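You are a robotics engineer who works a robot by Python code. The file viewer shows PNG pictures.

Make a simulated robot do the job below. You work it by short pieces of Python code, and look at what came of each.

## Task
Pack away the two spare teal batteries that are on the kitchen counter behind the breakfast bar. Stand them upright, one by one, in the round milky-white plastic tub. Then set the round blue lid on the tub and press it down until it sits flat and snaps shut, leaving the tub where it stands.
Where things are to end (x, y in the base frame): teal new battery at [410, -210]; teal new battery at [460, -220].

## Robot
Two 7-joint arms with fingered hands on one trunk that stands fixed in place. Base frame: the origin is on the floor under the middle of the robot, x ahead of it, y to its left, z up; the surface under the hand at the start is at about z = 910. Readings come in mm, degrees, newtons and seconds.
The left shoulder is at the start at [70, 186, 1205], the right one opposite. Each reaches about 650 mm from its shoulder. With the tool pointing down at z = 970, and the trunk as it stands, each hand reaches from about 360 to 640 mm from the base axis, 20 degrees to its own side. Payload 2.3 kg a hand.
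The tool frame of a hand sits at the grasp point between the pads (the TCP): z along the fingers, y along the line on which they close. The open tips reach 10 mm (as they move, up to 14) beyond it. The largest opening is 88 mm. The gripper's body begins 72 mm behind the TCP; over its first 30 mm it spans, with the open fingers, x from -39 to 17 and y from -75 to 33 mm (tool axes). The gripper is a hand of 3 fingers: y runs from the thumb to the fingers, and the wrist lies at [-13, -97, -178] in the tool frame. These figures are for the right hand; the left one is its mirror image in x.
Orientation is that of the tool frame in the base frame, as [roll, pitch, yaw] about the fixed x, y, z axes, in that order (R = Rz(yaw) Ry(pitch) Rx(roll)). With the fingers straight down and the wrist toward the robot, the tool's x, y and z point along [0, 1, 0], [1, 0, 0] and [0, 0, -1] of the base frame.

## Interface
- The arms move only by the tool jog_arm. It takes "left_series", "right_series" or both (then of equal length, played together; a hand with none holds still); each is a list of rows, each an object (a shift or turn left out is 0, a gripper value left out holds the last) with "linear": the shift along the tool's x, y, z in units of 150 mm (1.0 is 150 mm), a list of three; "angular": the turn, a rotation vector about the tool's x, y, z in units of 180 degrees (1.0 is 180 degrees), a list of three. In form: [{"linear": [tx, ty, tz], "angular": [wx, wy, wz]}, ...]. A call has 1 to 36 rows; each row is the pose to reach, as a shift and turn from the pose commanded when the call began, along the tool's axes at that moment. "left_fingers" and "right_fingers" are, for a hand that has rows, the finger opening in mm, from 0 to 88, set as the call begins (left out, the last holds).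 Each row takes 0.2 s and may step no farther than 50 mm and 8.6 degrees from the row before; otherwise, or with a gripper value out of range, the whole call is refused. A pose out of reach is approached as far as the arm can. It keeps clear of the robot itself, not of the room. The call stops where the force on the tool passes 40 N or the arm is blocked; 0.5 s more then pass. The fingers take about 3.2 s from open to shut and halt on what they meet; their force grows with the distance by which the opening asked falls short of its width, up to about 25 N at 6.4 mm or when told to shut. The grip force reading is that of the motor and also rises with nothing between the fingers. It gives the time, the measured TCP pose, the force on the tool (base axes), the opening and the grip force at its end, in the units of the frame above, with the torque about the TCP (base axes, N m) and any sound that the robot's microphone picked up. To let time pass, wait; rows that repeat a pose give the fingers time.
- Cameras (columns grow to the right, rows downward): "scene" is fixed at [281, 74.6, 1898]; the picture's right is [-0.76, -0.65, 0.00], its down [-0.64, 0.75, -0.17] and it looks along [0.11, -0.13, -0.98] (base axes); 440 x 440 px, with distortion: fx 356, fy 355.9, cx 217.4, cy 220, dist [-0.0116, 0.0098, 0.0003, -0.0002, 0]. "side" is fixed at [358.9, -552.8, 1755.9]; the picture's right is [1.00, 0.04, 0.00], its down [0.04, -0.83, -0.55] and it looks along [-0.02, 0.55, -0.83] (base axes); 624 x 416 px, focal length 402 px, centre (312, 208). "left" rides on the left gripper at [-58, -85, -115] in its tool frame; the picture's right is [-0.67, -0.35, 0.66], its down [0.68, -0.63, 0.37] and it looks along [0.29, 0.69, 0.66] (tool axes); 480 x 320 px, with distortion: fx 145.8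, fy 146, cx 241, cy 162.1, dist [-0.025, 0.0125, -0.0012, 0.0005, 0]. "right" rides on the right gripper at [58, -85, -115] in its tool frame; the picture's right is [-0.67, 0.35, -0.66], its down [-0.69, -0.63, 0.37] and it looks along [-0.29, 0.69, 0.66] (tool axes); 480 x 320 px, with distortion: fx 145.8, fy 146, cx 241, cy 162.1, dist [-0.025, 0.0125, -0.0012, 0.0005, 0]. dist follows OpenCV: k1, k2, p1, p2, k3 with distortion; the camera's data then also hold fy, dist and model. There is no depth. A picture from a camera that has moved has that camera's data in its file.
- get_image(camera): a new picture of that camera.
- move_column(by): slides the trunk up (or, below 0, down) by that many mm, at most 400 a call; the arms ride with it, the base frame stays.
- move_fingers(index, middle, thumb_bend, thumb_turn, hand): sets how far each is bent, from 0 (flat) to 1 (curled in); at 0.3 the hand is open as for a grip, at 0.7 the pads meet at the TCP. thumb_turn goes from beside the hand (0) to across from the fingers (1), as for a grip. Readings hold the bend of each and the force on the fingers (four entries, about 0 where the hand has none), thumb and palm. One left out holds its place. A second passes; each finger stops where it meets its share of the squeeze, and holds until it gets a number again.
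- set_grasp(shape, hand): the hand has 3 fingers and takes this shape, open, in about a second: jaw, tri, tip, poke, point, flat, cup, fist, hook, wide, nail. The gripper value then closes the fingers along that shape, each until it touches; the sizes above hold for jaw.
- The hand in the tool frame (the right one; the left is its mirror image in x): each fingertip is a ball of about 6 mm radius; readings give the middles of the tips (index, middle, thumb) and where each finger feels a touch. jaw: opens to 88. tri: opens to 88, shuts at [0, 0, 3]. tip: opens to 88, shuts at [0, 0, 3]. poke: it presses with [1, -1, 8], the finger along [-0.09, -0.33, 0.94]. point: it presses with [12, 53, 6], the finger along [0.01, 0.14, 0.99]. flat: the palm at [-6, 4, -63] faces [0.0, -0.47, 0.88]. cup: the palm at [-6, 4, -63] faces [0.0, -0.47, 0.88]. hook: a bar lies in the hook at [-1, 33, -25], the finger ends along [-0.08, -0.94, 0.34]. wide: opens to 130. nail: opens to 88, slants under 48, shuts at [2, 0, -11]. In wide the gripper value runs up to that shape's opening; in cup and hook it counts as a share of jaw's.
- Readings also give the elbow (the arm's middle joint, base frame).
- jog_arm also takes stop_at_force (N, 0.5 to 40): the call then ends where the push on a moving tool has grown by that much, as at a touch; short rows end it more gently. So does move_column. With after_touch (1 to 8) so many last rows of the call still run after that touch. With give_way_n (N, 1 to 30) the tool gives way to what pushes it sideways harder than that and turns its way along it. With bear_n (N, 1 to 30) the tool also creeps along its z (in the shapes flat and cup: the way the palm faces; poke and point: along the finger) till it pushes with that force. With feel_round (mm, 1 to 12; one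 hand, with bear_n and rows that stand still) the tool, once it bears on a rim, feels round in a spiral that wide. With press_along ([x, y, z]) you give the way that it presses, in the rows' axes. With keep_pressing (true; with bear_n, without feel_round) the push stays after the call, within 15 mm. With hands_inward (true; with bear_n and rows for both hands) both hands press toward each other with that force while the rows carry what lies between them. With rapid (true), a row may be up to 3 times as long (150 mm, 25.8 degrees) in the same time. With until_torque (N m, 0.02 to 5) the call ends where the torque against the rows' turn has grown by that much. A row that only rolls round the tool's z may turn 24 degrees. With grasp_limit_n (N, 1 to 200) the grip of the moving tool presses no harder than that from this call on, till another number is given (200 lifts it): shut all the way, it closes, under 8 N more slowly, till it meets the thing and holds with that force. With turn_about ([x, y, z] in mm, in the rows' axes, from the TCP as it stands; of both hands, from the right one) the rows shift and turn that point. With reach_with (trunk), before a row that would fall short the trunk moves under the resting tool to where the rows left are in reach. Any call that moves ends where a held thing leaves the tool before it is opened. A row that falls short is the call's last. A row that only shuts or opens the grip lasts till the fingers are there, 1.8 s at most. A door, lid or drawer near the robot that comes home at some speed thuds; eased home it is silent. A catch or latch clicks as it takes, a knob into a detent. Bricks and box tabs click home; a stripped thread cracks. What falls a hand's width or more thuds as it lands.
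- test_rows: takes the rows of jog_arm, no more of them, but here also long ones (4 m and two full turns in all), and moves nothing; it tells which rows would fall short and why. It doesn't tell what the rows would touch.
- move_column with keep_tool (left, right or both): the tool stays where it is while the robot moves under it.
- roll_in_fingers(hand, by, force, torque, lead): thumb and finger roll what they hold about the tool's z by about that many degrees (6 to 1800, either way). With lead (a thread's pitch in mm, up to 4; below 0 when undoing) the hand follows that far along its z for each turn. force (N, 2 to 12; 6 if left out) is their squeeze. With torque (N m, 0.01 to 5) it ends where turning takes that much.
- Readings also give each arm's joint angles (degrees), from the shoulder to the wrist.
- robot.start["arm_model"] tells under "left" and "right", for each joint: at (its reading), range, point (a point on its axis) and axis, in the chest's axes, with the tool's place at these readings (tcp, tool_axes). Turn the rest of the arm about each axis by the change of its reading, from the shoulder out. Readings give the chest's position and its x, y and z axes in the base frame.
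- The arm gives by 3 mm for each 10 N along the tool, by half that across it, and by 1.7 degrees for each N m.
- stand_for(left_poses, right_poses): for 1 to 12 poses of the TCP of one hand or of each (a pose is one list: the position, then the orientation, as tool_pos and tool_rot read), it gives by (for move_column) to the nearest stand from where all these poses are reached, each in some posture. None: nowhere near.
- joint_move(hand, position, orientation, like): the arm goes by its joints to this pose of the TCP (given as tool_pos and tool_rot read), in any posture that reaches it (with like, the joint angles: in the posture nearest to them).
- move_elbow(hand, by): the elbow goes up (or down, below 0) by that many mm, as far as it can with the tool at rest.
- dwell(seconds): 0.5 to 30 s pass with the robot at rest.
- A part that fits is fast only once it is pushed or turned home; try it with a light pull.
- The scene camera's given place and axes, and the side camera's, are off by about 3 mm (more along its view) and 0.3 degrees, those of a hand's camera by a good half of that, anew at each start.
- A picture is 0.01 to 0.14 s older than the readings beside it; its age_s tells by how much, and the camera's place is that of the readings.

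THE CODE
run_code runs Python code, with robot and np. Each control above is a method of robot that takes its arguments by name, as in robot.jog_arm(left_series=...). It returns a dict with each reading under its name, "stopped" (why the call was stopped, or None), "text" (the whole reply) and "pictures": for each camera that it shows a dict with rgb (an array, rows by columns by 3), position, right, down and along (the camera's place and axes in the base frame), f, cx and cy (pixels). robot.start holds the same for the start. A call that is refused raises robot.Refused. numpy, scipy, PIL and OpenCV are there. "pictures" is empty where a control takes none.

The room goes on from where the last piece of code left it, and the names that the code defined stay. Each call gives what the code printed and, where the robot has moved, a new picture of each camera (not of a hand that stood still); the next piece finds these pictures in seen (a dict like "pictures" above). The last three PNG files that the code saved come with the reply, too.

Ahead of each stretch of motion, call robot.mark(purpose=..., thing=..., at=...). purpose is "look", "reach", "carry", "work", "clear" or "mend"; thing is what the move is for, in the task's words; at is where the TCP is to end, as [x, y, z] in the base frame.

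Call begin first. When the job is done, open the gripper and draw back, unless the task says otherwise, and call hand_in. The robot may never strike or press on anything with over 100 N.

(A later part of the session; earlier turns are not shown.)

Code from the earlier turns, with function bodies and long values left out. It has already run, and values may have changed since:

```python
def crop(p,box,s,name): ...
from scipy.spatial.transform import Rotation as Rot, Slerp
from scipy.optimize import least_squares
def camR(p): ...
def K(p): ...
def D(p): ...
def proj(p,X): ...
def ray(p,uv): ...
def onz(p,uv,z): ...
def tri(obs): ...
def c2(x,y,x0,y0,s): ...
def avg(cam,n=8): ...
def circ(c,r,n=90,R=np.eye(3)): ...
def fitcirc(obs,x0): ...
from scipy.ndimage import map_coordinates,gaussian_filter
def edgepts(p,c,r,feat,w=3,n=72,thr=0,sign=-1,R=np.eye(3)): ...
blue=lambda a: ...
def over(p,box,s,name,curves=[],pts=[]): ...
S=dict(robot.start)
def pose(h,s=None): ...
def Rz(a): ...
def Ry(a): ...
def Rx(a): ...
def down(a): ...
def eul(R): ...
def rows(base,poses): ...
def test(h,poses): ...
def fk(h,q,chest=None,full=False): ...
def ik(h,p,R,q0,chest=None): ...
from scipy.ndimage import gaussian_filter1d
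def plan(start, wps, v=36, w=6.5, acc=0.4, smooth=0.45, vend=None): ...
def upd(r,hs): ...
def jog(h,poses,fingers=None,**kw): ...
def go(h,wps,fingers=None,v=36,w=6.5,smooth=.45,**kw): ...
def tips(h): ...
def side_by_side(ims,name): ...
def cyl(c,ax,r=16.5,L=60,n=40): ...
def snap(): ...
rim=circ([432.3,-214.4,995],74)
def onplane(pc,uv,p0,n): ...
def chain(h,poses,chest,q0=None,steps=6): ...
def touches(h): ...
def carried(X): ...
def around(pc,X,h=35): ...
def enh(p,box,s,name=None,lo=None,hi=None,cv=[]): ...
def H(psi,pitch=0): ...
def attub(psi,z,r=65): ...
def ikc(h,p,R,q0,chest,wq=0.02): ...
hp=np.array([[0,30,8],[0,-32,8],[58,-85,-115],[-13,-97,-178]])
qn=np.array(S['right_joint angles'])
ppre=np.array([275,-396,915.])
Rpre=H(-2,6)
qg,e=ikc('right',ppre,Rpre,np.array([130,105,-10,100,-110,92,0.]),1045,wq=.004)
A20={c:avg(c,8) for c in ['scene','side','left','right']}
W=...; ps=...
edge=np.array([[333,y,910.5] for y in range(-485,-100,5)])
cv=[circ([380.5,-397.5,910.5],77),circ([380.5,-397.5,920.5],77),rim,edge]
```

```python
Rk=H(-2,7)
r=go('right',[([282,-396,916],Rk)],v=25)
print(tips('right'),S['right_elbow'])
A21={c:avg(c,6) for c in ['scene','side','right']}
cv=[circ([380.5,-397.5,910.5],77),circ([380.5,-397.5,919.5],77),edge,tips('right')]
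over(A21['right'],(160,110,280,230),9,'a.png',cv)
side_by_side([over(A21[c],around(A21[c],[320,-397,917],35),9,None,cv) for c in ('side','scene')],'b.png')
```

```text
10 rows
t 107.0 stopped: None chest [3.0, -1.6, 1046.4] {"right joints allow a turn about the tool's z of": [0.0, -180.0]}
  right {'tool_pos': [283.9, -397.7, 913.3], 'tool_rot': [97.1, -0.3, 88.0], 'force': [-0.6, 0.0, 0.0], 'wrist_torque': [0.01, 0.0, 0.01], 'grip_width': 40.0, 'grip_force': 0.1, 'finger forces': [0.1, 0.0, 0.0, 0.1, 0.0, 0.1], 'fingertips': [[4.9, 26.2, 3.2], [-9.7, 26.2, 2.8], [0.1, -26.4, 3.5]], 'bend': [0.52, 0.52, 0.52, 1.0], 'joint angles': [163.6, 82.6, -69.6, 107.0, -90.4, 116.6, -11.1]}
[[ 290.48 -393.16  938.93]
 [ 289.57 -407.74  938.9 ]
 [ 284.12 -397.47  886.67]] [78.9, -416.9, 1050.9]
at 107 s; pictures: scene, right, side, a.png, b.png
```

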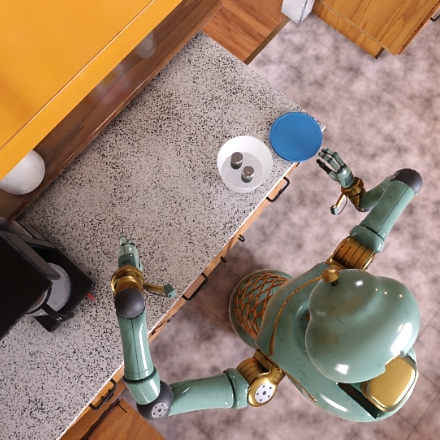

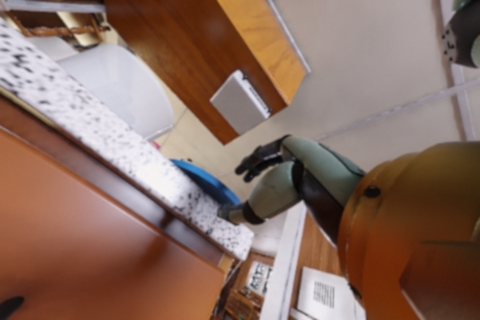

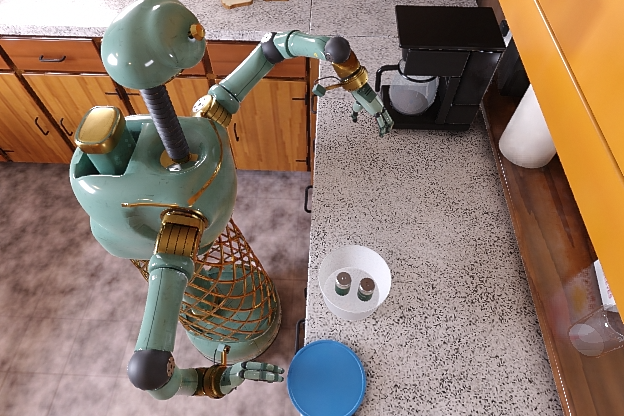

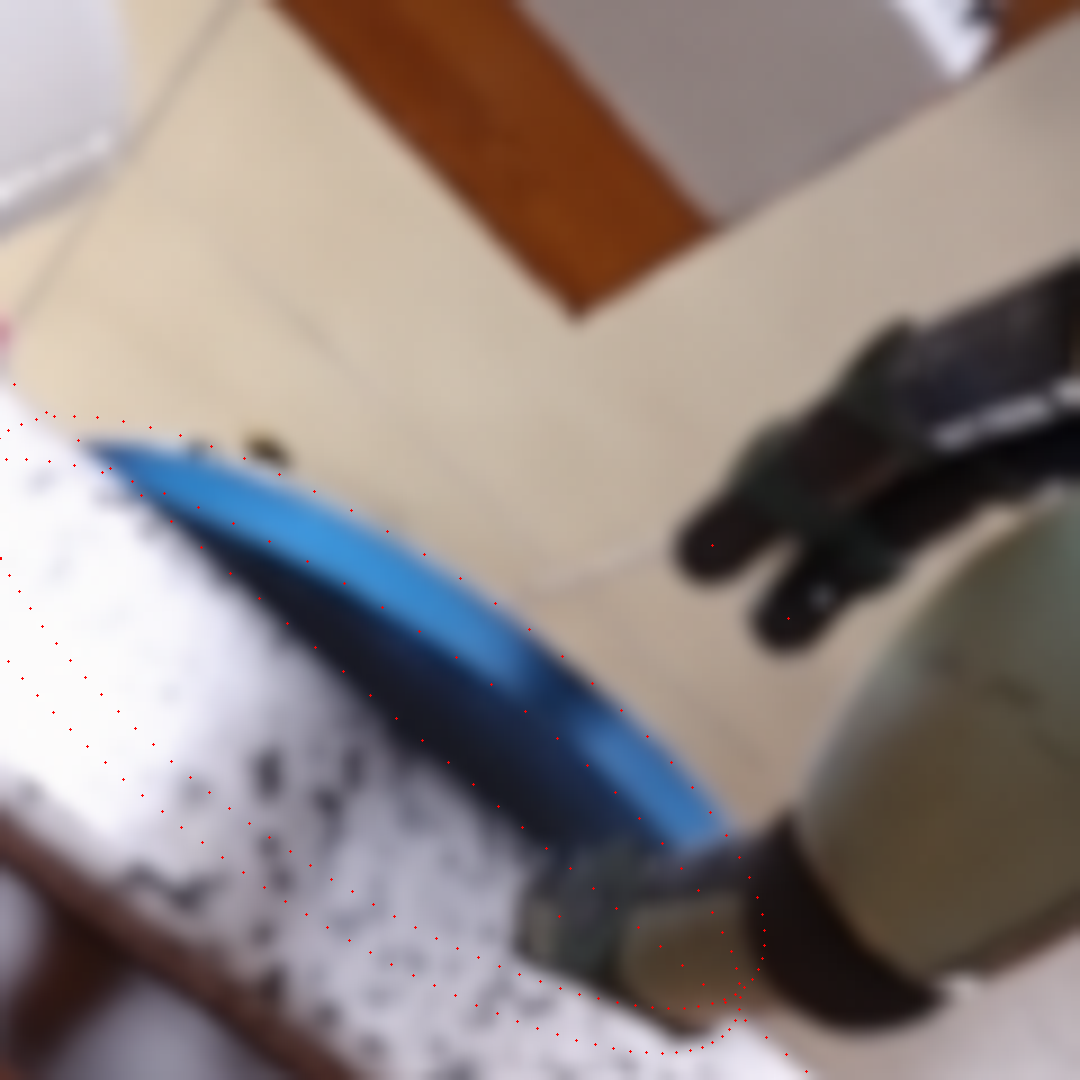

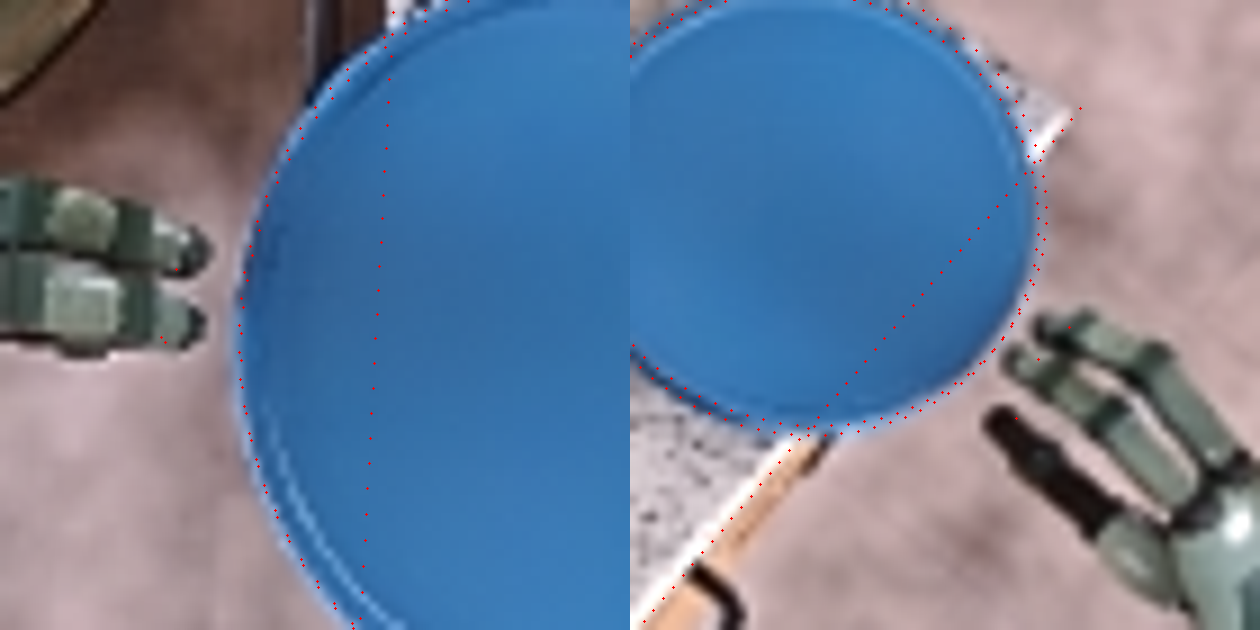

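```python
T=tips('right')
side_by_side([over(A21[c],around(A21[c],[295,-397,917],18),18,None,[circ([380.5,-397.5,919.5],77,200)],proj(A21[c],T)) for c in ('side','scene')],'a.png')
for c in ('side','scene'):
    print(c,(proj(A21[c],T)+.5-around(A21[c],[295,-397,917],18)[:2])*18)
q=dict(A21['right']); q['rgb']=255*(np.clip(q['rgb'],0,255)/110)**.7
over(q,(165,150,250,215),12,'b.png')
```

```text
side [[280.05 250.35]
 [259.33 396.27]
 [251.07 386.35]]
scene [[385.41 322.15]
 [446.06 258.99]
 [340.6  440.32]]
at 107 s; pictures: a.png, b.png
```

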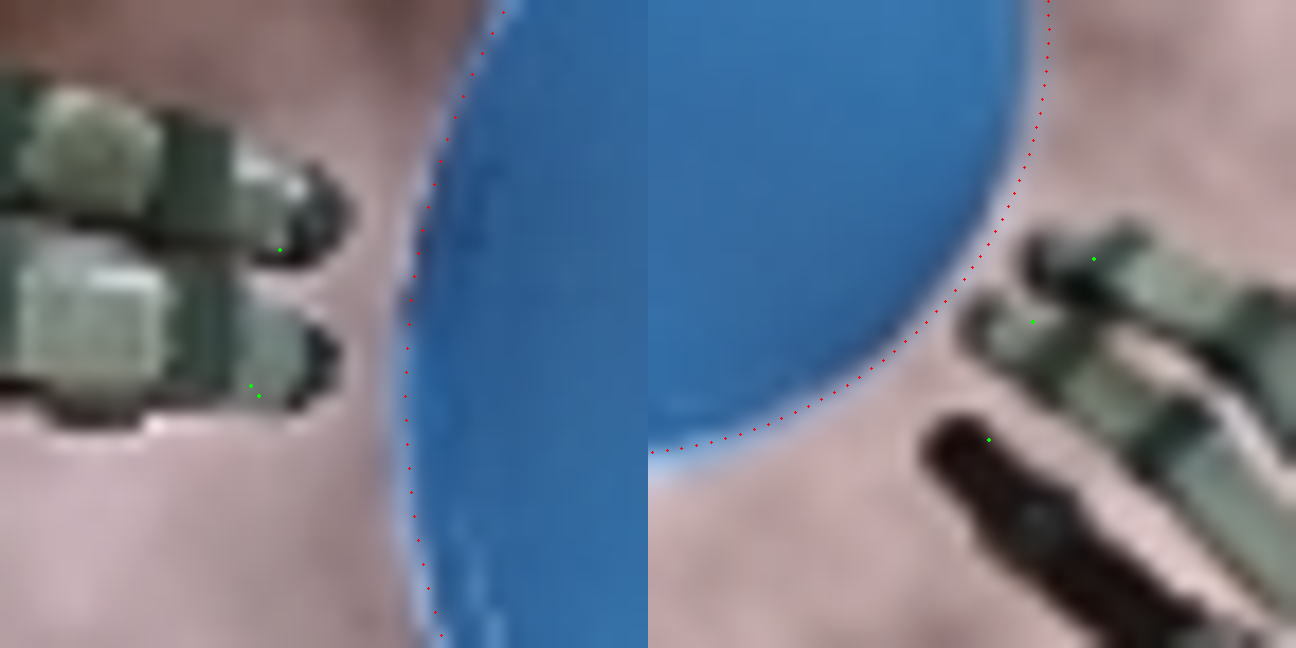

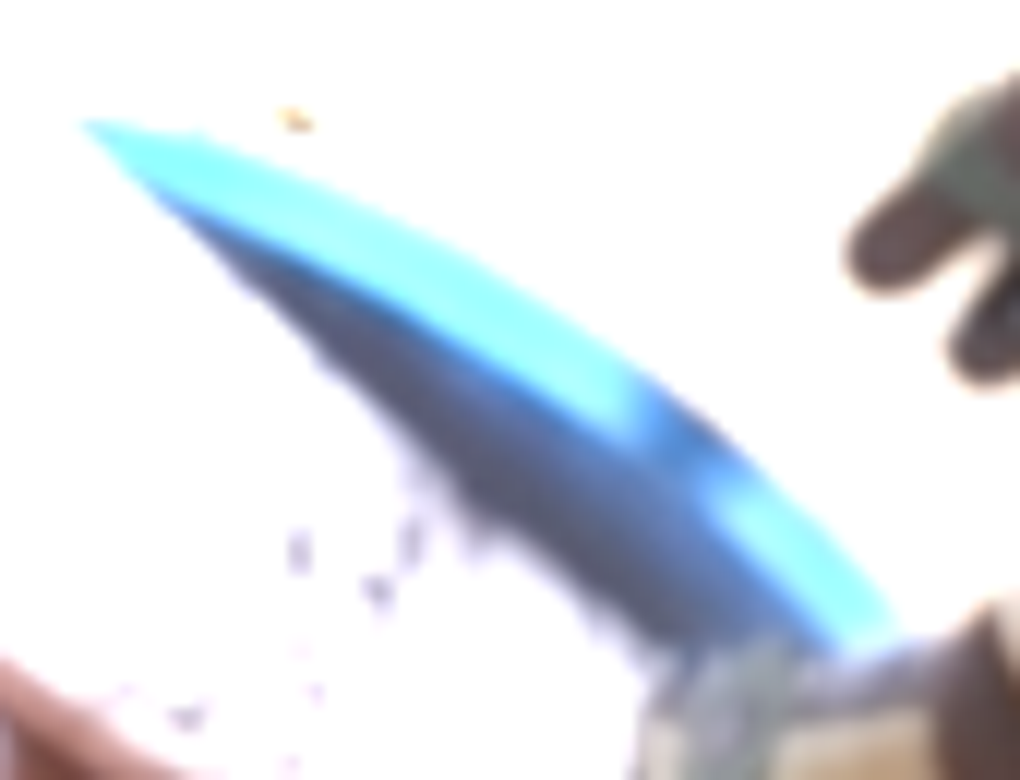

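```python
tp=np.array([311,-399.5,919.])
r=go('right',[(tp,Rk)],v=12)
e=pose('right')[0]-tp; print(e,tips('right'))
A22={c:avg(c,3) for c in ['scene','side','right']}
side_by_side([over(A22[c],around(A22[c],[315,-397,917],22),14,None,[circ([380.5,-397.5,919.5],77,200)],proj(A22[c],tips('right'))) for c in ('side','scene')],'a.png')
if np.abs(e).max()<2.2 and r['stopped'] is None:
    r=jog('right',[(tp,Rk)]*10,fingers=0,grasp_limit_n=15)
    print(tips('right'),touches('right'))
    A23={c:avg(c,3) for c in ['scene','side','right']}
    side_by_side([over(A23[c],around(A23[c],[360,-397,917],50),6,None,[circ([380.5,-397.5,919.5],77,200)],proj(A23[c],tips('right'))) for c in ('side','scene')],'b.png')
    over(A23['right'],(160,110,280,230),8,'c.png')
```

```text
5 rows
t 108.9 stopped: None chest [3.2, -1.6, 1046.4] {"right joints allow a turn about the tool's z of": [80.0, -190.0]}
  right {'tool_pos': [310.5, -398.5, 919.5], 'tool_rot': [96.9, 0.0, 88.0], 'force': [-0.4, -0.7, 0.1], 'wrist_torque': [0.02, 0.01, -0.02], 'grip_width': 40.0, 'grip_force': 0.0, 'finger forces': [0.0, 0.0, 0.0, 0.1, 0.0, 0.0], 'fingertips': [[4.9, 26.2, 3.2], [-9.7, 26.2, 2.8], [0.1, -26.4, 3.5]], 'bend': [0.52, 0.52, 0.52, 1.0], 'joint angles': [165.7, 82.1, -65.3, 106.7, -88.4, 110.6, -10.5]}
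[-0.5  1.   0.5] [[ 316.99 -393.82  945.13]
 [ 316.09 -408.4   945.17]
 [ 310.81 -398.41  892.87]]
t 111.4 stopped: None chest [2.5, -2.8, 1046.1] {'left_mean force': [0.09, -0.07, 0.06], 'right_mean force': [0.4, -0.4, 1.23], 'right_touch': [[10.2, -1.0, 4.2], [-8.6, -0.7, 2.1], [2.0, -10.4, -5.3]], "right joints allow a turn about the tool's z of": [80.0, -190.0]}
  right {'tool_pos': [310.4, -399.3, 921.5], 'tool_rot': [96.4, -0.3, 87.9], 'force': [-0.2, -1.2, 5.0], 'wrist_torque': [0.18, -0.22, -0.01], 'grip_width': 0.2, 'grip_force': 15.1, 'finger forces': [21.3, 2.2, 0.0, 0.1, 18.7, 0.0], 'fingertips': [[10.3, 1.9, 3.5], [-8.1, 3.6, 1.3], [1.6, -11.9, 2.6]], 'bend': [0.67, 0.71, 0.66, 1.0], 'joint angles': [165.8, 82.3, -65.1, 106.2, -88.2, 110.7, -10.0]}
[[ 314.46 -389.15  923.05]
 [ 311.79 -407.47  924.89]
 [ 311.72 -397.68  909.39]] [array([ 314.83, -389.25,  920.09]), array([ 312.09, -407.96,  920.53]), array([ 304.05, -397.01,  911.77])]
at 111 s; pictures: scene, right, side, a.png, b.png, c.png
```

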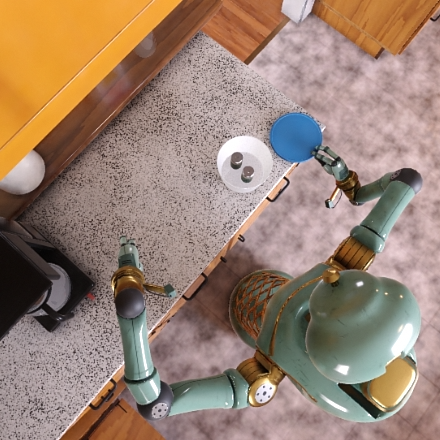

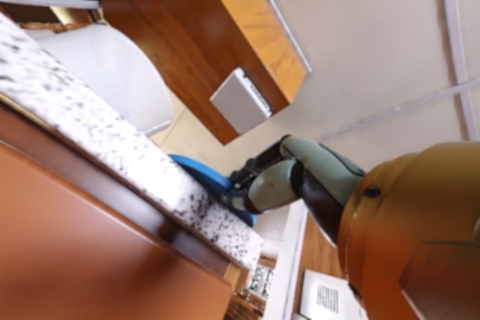

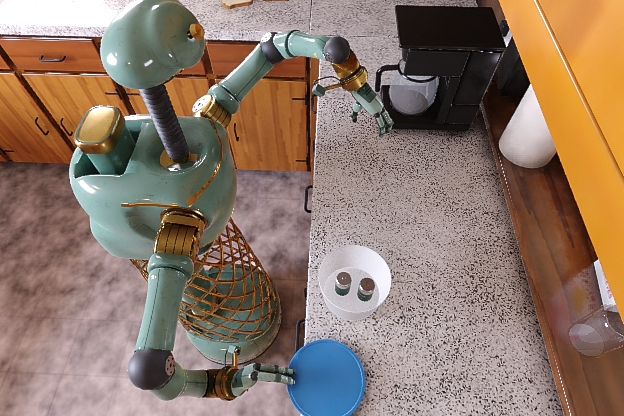

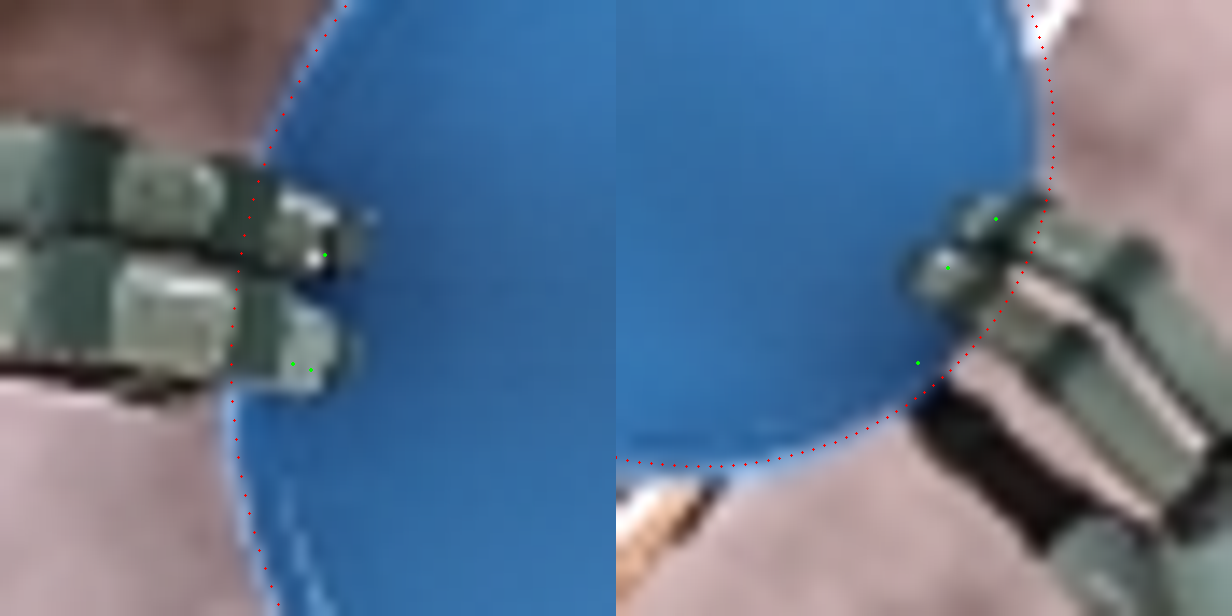

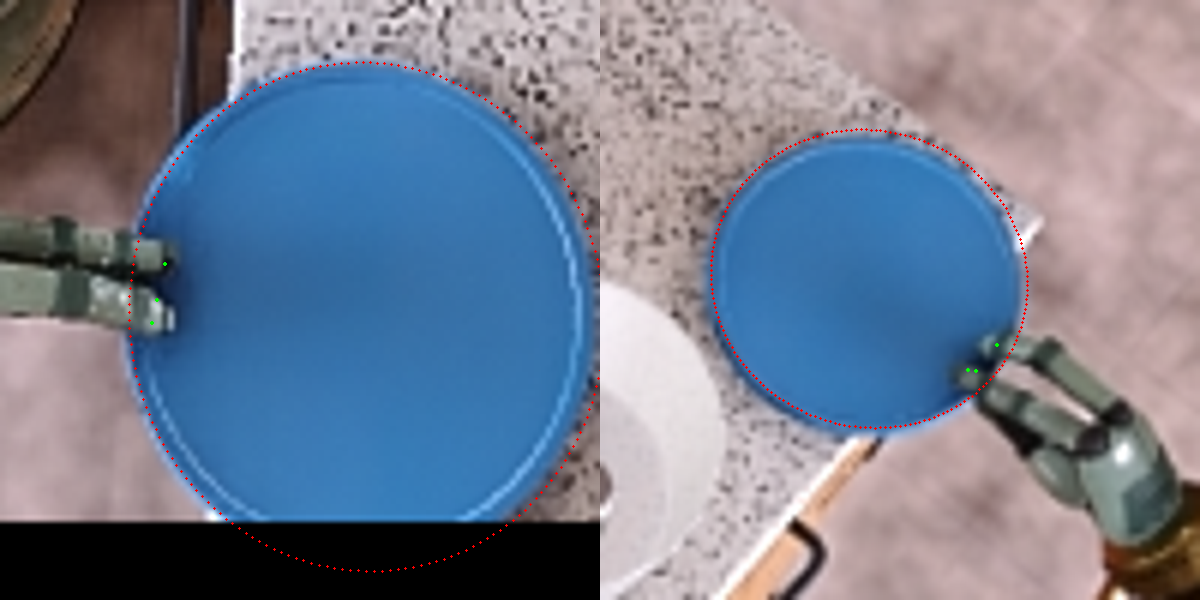

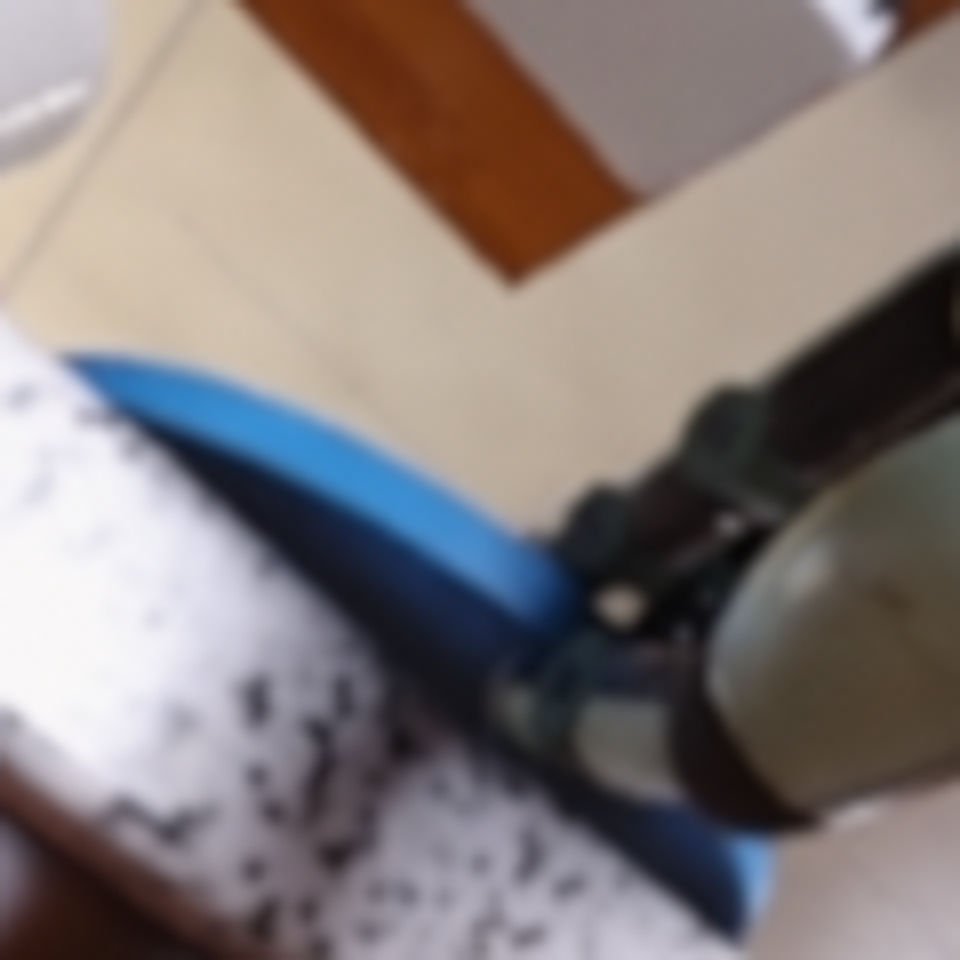

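```python
robot.mark(purpose='carry',thing='round blue lid',at=[383,-256,1020])
p,R=pose('right')
r=jog('right',[(p+[0.15*z,0,z],R) for z in (1.5,4,7,10,13,16,18)])
print(tips('right'),touches('right'))
A24={c:avg(c,3) for c in ['scene','side','right']}
side_by_side([over(A24[c],around(A24[c],[370,-397,917],50),6,None,[circ([380.5,-397.5,919.5],77,200)],proj(A24[c],tips('right'))) for c in ('side','scene')],'b.png')
over(A24['right'],(150,120,280,240),8,'c.png')
```

```text
t 113.1 stopped: None chest [3.3, -0.5, 1046.8] {'right_touch': [[3.0, 2.2, 4.2], [-8.5, 1.3, 1.9], [0.2, -7.9, -7.0]], "right joints allow a turn about the tool's z of": [70.0, -200.0]}
  right {'tool_pos': [313.1, -399.3, 935.7], 'tool_rot': [96.7, 0.0, 88.1], 'force': [0.2, 0.2, 1.3], 'wrist_torque': [-0.02, -0.18, 0.03], 'grip_width': 1.5, 'grip_force': 15.0, 'finger forces': [11.4, 4.4, 0.1, 0.1, 14.6, 0.0], 'fingertips': [[2.7, 6.0, 3.7], [-8.6, 5.5, 3.5], [0.4, -8.8, 2.4]], 'bend': [0.68, 0.7, 0.67, 1.0], 'joint angles': [157.0, 76.6, -58.3, 109.8, -84.8, 113.5, -9.4]}
[[ 317.56 -396.75  941.23]
 [ 316.93 -408.03  940.75]
 [ 314.47 -398.95  926.68]] [array([ 317.63, -396.45,  937.39]), array([ 314.86, -407.86,  936.77]), array([ 305.24, -398.84,  928.67])]
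at 113 s; pictures: scene, right, side, b.png, c.png
```

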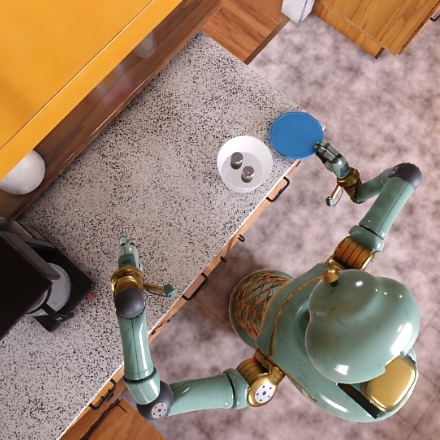

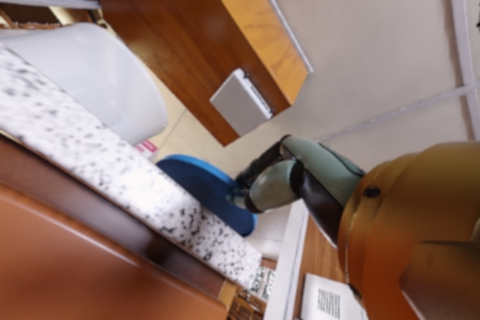

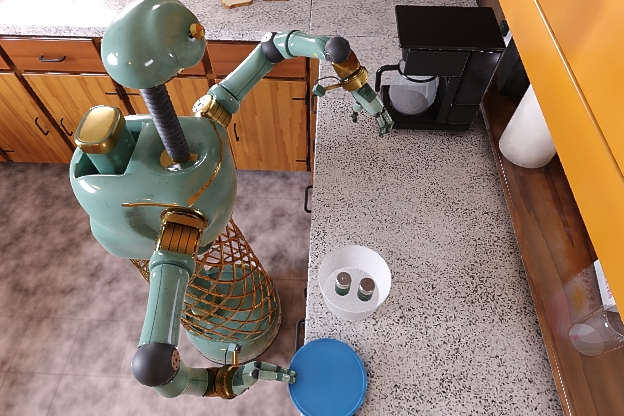

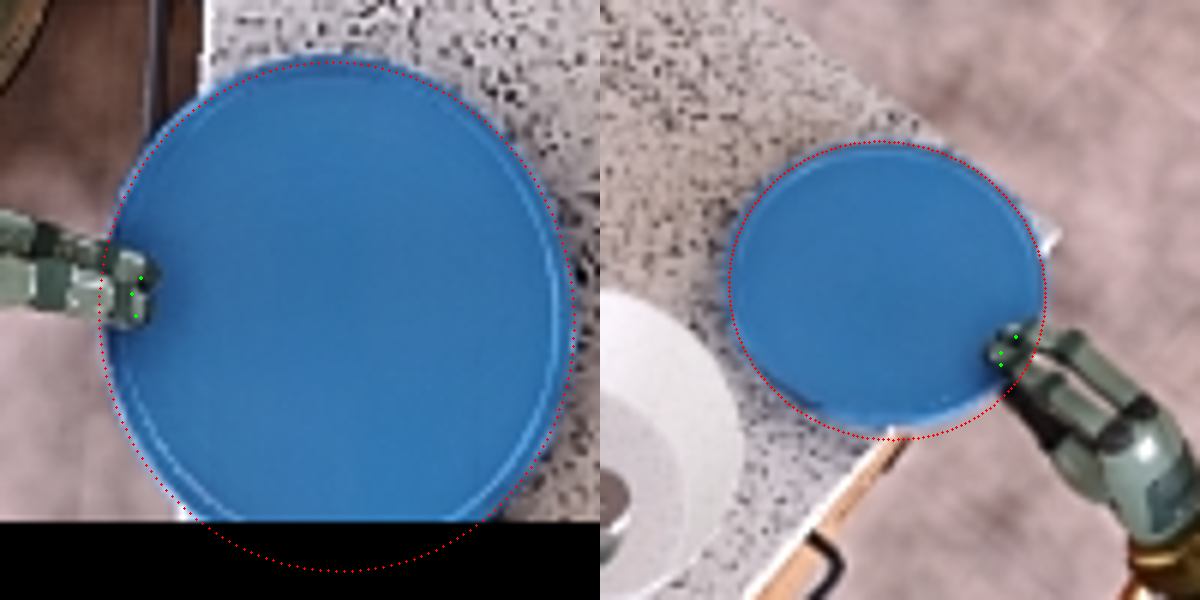

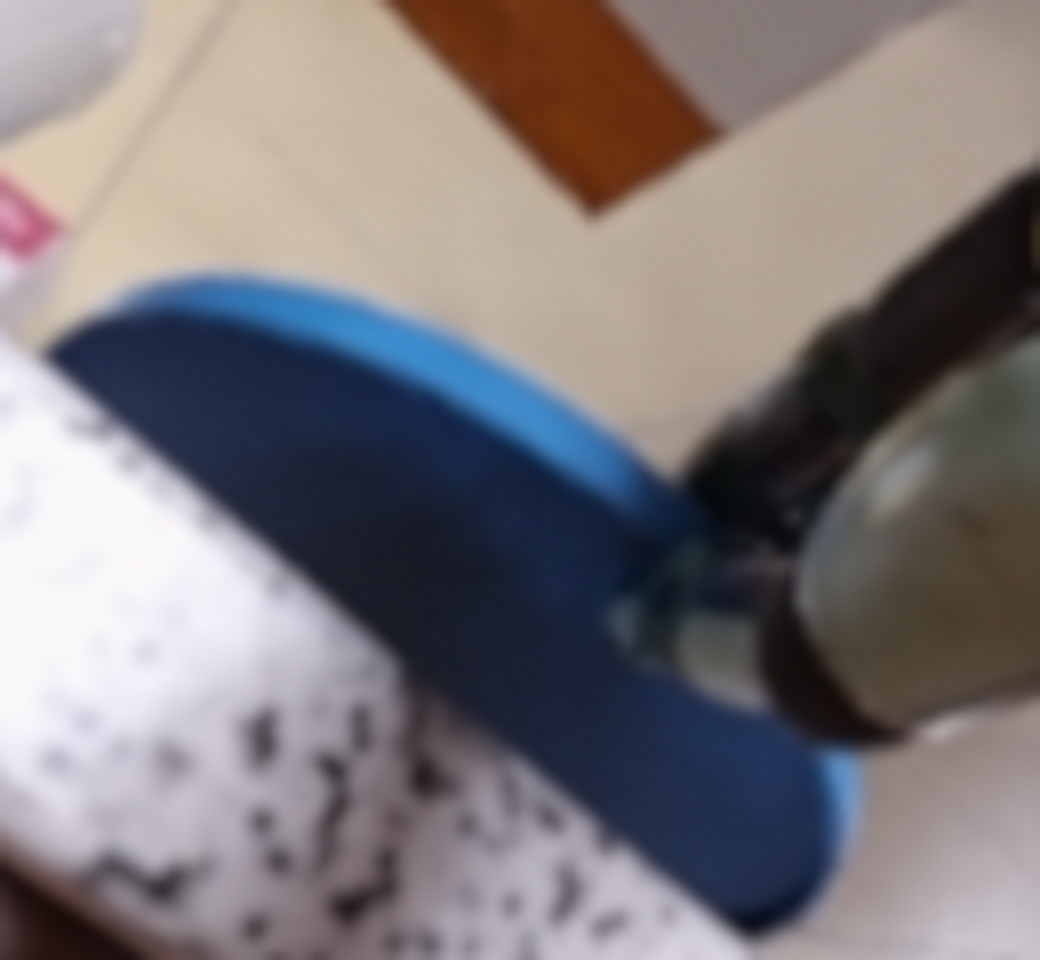

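```python
p,R=pose('right')
r=jog('right',[(p+[0.3*z,0,z],R) for z in (2,5,9,13,17,21,25,29,32,34,34,34)])
print(tips('right'),touches('right'))
A25={c:avg(c,3) for c in ['scene','side','right']}
side_by_side([over(A25[c],around(A25[c],[380,-397,937],50),6,None,[],proj(A25[c],tips('right'))) for c in ('side','scene')],'b.png')
over(A25['right'],(140,120,280,250),8,'c.png')
```

```text
t 115.6 stopped: None chest [3.7, -0.8, 1046.9] {'left_mean force': [0.51, -0.19, -0.08], 'right_mean force': [0.11, 0.1, -0.13], 'right_touch': [[6.3, -0.1, 2.2], [-8.9, 2.1, 1.4], [-1.1, -4.4, 0.0]], "right joints allow a turn about the tool's z of": [60.0, -200.0]}
  right {'tool_pos': [325.7, -397.7, 971.4], 'tool_rot': [96.9, 0.0, 88.0], 'force': [0.8, 0.6, 0.7], 'wrist_torque': [0.0, -0.01, 0.03], 'grip_width': 0.4, 'grip_force': 14.8, 'finger forces': [9.8, 4.1, 0.0, 0.1, 13.4, 0.1], 'fingertips': [[5.8, 3.2, 3.9], [-8.6, 5.5, 3.5], [0.0, -6.7, 2.1]], 'bend': [0.7, 0.7, 0.68, 1.0], 'joint angles': [155.3, 66.1, -57.6, 116.5, -78.4, 116.3, -6.7]}
[[ 330.16 -392.05  974.11]
 [ 329.53 -406.44  976.44]
 [ 326.98 -397.74  964.5 ]] [array([ 328.09, -391.48,  971.04]), array([ 327.03, -406.65,  973.32]), array([ 325.13, -398.78,  967.03])]
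at 116 s; pictures: scene, right, side, b.png, c.png
```

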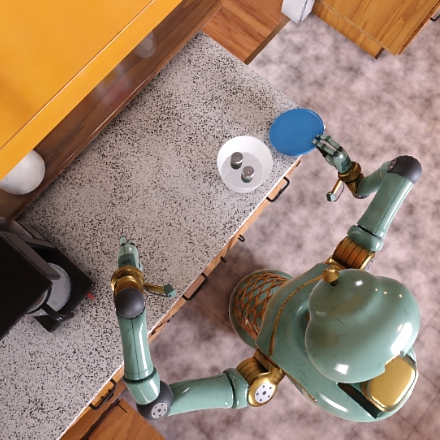

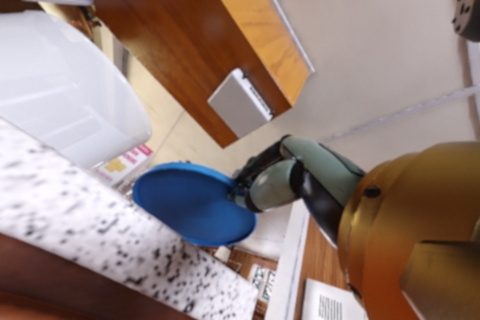

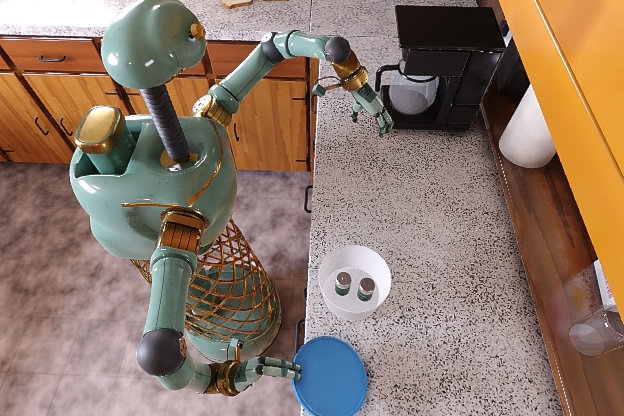

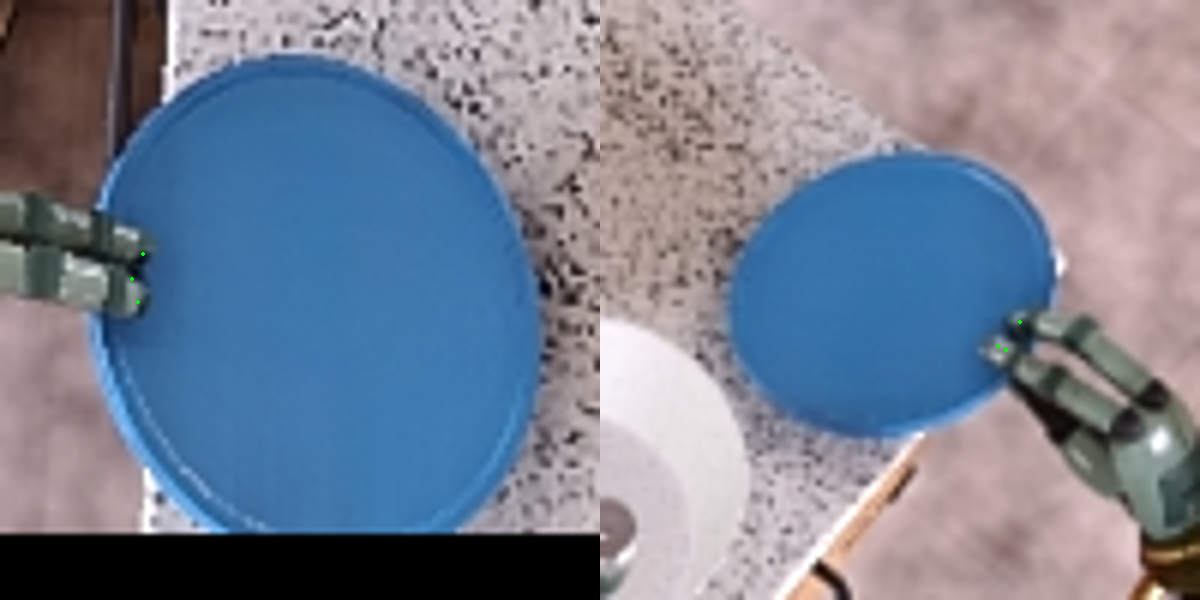

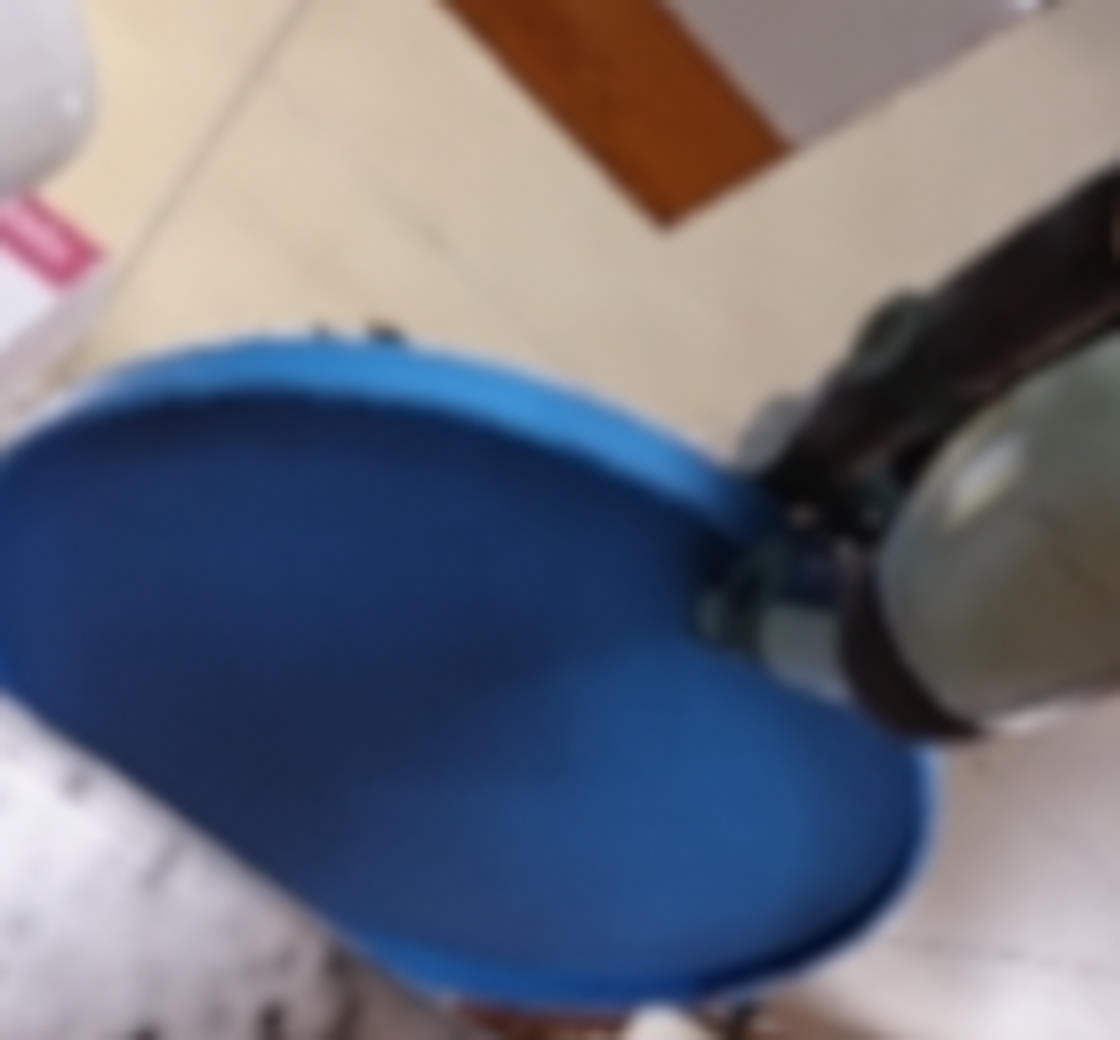

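```python
from scipy.spatial import ConvexHull
LR,LH=76.3,8.5
def lidR(x): return Rot.from_rotvec(np.radians([x[3],x[4],0])).as_matrix()
def lidcurves(x,n=181,r=None,h=None):
    r=r or LR;h=h or LH;R=lidR(x)
    return [circ(x[:3],r-.4,n,R),circ(np.array(x[:3])-h*R[:,2],r,n,R)]
def hull(pc,cs):
    uv=proj(pc,np.vstack([c[:-1] for c in cs])); return ConvexHull(uv),uv
def bl(a):
    a=np.array(a,float); return (a[...,2]-a[...,0])
def silpts(pc,x,w=4,excl=None,thr=12):
    Hh,uv=hull(pc,lidcurves(x,91)); V=uv[Hh.vertices]; a=np.array(pc['rgb'],float); out=[]
    for i in range(len(V)):
        t=V[(i+1)%len(V)]-V[i-1]; nn=np.array([t[1],-t[0]])/np.linalg.norm(t)
        if excl is not None and np.linalg.norm(V[i]-excl[0])<excl[1]: continue
        s=np.arange(-w,w+.01,.1); q=V[i]+s[:,None]*nn
        if q.min()<1 or q[:,0].max()>a.shape[1]-2 or q[:,1].max()>a.shape[0]-2: continue
        v=map_coordinates(bl(a),[q[:,1],q[:,0]],order=1); g=-gaussian_filter1d(v,3,order=1)*10
        j=np.argmax(g)
        if g[j]>thr and 8<j<len(s)-9:
            k=slice(j-8,j+9); gg=np.maximum(g[k],0); out.append(V[i]+nn*(s[k]@gg/gg.sum()))
    return np.array(out)
OFF={'scene':np.zeros(2),'side':np.zeros(2),'right':np.zeros(2),'left':np.zeros(2)}
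def fitlid(A,x0,cams=('scene','side'),free_r=False,verbose=True):
    x=np.array(x0,float); tcp=pose('right')[0]
    for w in (6,3,2.5):
        obs=[]
        for c in cams:
            pts=silpts(A[c],x,w,(proj(A[c],tcp)[0],12 if c in('scene','side') else 22),12 if c in('scene','side') else 5)
            obs.append((c,pts))
        def res(y):
            o=[]
            for c,pts in obs:
                Hh,_=hull(A[c],lidcurves(y,r=y[5] if free_r else None)); o.append(((pts-OFF[c])@Hh.equations[:,:2].T+Hh.equations[:,2]).max(1))
            return np.concatenate(o)
        y0=np.r_[x[:5],LR] if free_r else x[:5]
        s=least_squares(lambda d:res(y0+d),np.zeros(len(y0)),loss='cauchy',f_scale=.3,x_scale=1.,jac='3-point'); x=y0+s.x
    if verbose: print('lid',x,'rms',np.sqrt(np.median(s.fun**2)).round(2),[len(p) for c,p in obs],'normal',lidR(x)[:,2])
    return x,dict(obs)
x0,o0=fitlid(A20,[380,-397,919,0,0],free_r=True)
for c in ('scene','side'):
    def res(d):
        Hh,_=hull(A20[c],lidcurves([380+d[0],-397+d[1],919.5,0,0],r=76+d[2])); return (o0[c]@Hh.equations[:,:2].T+Hh.equations[:,2]).max(1)
    s=least_squares(res,np.zeros(3),loss='cauchy',f_scale=.3); print(c,s.x+[380,-397,76],np.std(s.fun))
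x1,o1=fitlid(A25,[388,-395,948,-5,21])
x2,o2=fitlid(A25,x1,('scene','side','right'))
side_by_side([over(A25[c],around(A25[c],[380,-397,937],50),6,None,lidcurves(x2,90),o2[c]) for c in ('side','scene')],'b.png')
over(A25['right'],(120,140,280,260),7,'c.png',lidcurves(x2,90),o2['right'])
print(lidcurves(x2)[1][:,2].min())
```

```text
lid [ 379.56 -397.85  917.86    1.95    0.28   77.07] rms 0.19 [77, 65] normal [ 0.   -0.03  1.  ]
scene [ 381.64 -395.91   76.26] 0.23976990366304554
side [ 379.12 -397.67   77.08] 0.1868295406308967
lid [ 387.21 -396.25  946.04   -4.35   19.83] rms 0.29 [78, 66] normal [0.34 0.07 0.94]
lid [ 387.01 -396.38  946.71   -4.09   19.72] rms 0.31 [78, 66, 34] normal [0.34 0.07 0.94]
912.4531007591304
at 116 s; pictures: b.png, c.png
```

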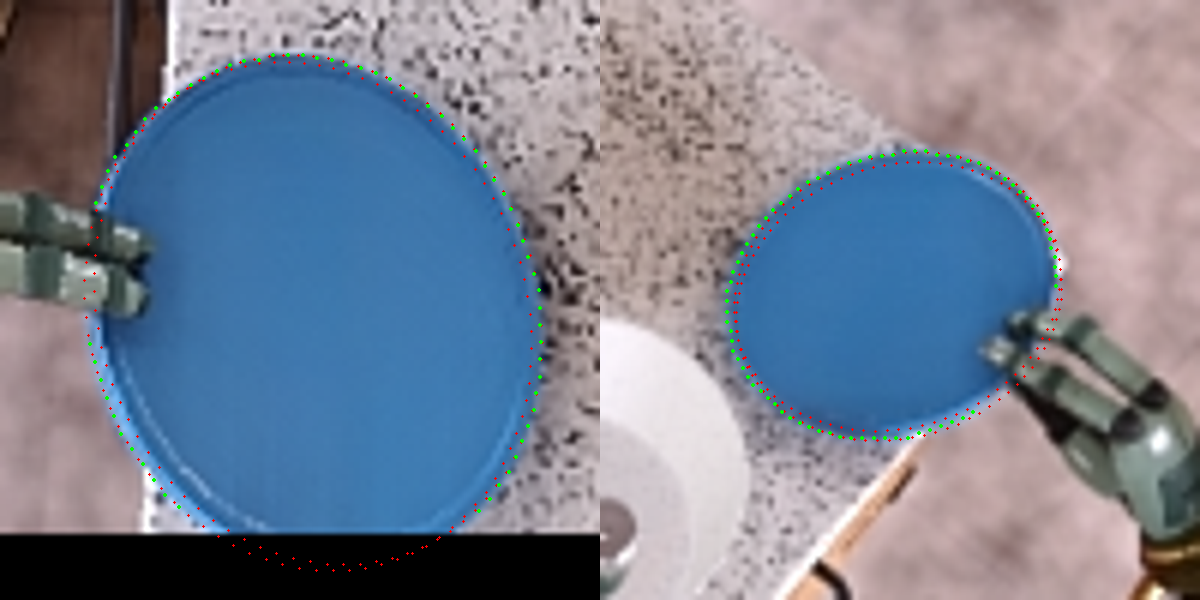

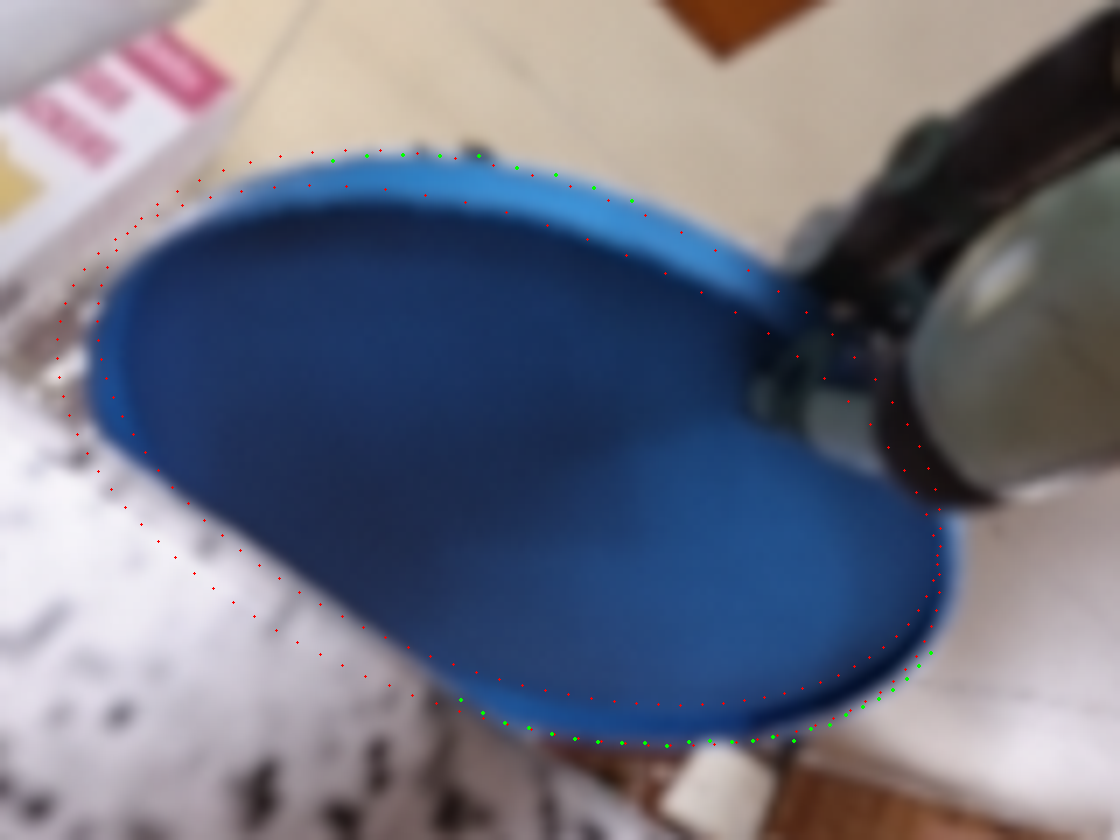

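```python
p,R=pose('right')
lc=R.T@(x1[:3]-[2,3,0]-p); ln=R.T@lidR(x1)[:,2]; print(lc,ln)
def forlid(c,Rr): return np.array(c,float)-Rr@lc
R1=H(14,7); R2=H(28,3); R3=H(40,0)@Rz(3)
print(R3@ln)
W=[(forlid([396,-394,1040],R1),R1),(forlid([412,-310,1052],R2),R2),(forlid([434,-214,1040],R3),R3)]
ps=plan(pose('right'),W,v=19,w=4,smooth=.7)
t=test('right',ps+[(forlid([434,-214,1005],R3),R3)]); print(t,[w[0] for w in W])
if t.startswith('every'):
    r=jog('right',ps)
    print(tips('right'),touches('right'))
    A26={c:avg(c,4) for c in ['scene','side','right','left']}
    p,R=pose('right'); n=R@ln
    x3,o3=fitlid(A26,np.r_[p+R@lc+[2,3,0],-np.degrees(n[1]),np.degrees(n[0])])
    side_by_side([over(A26[c],around(A26[c],[432,-214,1010],55),6,None,lidcurves(x3,90),o3[c]) for c in ('side','scene')],'b.png')
    over(A26['right'],(70,130,290,320),5,'c.png',lidcurves(x3,90)+[rim])
```

```text
[  0.53 -18.03  62.14] [0.09 0.97 0.22]
[0.15 0.17 0.97]
every row is in reach
right fingertips at the last pose, as now bent (base frame): [[385.0, -249.0, 1026.0], [394.0, -262.0, 1028.0], [387.0, -255.0, 1016.0]] [array([ 338.41, -408.9 , 1065.47]), array([ 358.29, -339.16, 1073.26]), array([ 387.34, -255.07, 1057.98])]
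t 119.1 stopped: None chest [5.5, -0.5, 1045.3] {'right_touch': [[6.0, -0.1, 3.8], [-10.2, 1.2, 2.1], [0.5, -4.1, 0.4]], "right joints allow a turn about the tool's z of": [60.0, -220.0]}
  right {'tool_pos': [385.1, -257.0, 1057.2], 'tool_rot': [90.1, -3.0, 129.8], 'force': [0.3, -0.2, -0.1], 'wrist_torque': [0.04, -0.01, 0.0], 'grip_width': 0.2, 'grip_force': 15.0, 'finger forces': [10.0, 4.0, 0.0, 0.1, 14.1, 0.0], 'fingertips': [[5.8, 3.2, 3.9], [-8.6, 5.5, 3.5], [0.0, -6.7, 2.1]], 'bend': [0.7, 0.7, 0.68, 1.0], 'joint angles': [152.4, 53.8, -27.9, 115.6, -90.0, 102.7, 14.5]}
[[ 384.5  -250.18 1060.69]
 [ 393.48 -261.57 1062.24]
 [ 386.48 -255.39 1050.51]] [array([ 384.18, -249.96, 1057.41]), array([ 393.28, -263.53, 1057.86]), array([ 384.94, -256.2 , 1053.13])]
lid [ 434.   -210.22 1039.6   -10.81   12.43] rms 0.23 [80, 84] normal [0.21 0.19 0.96]
at 119 s; pictures: scene, right, side, b.png, c.png
```

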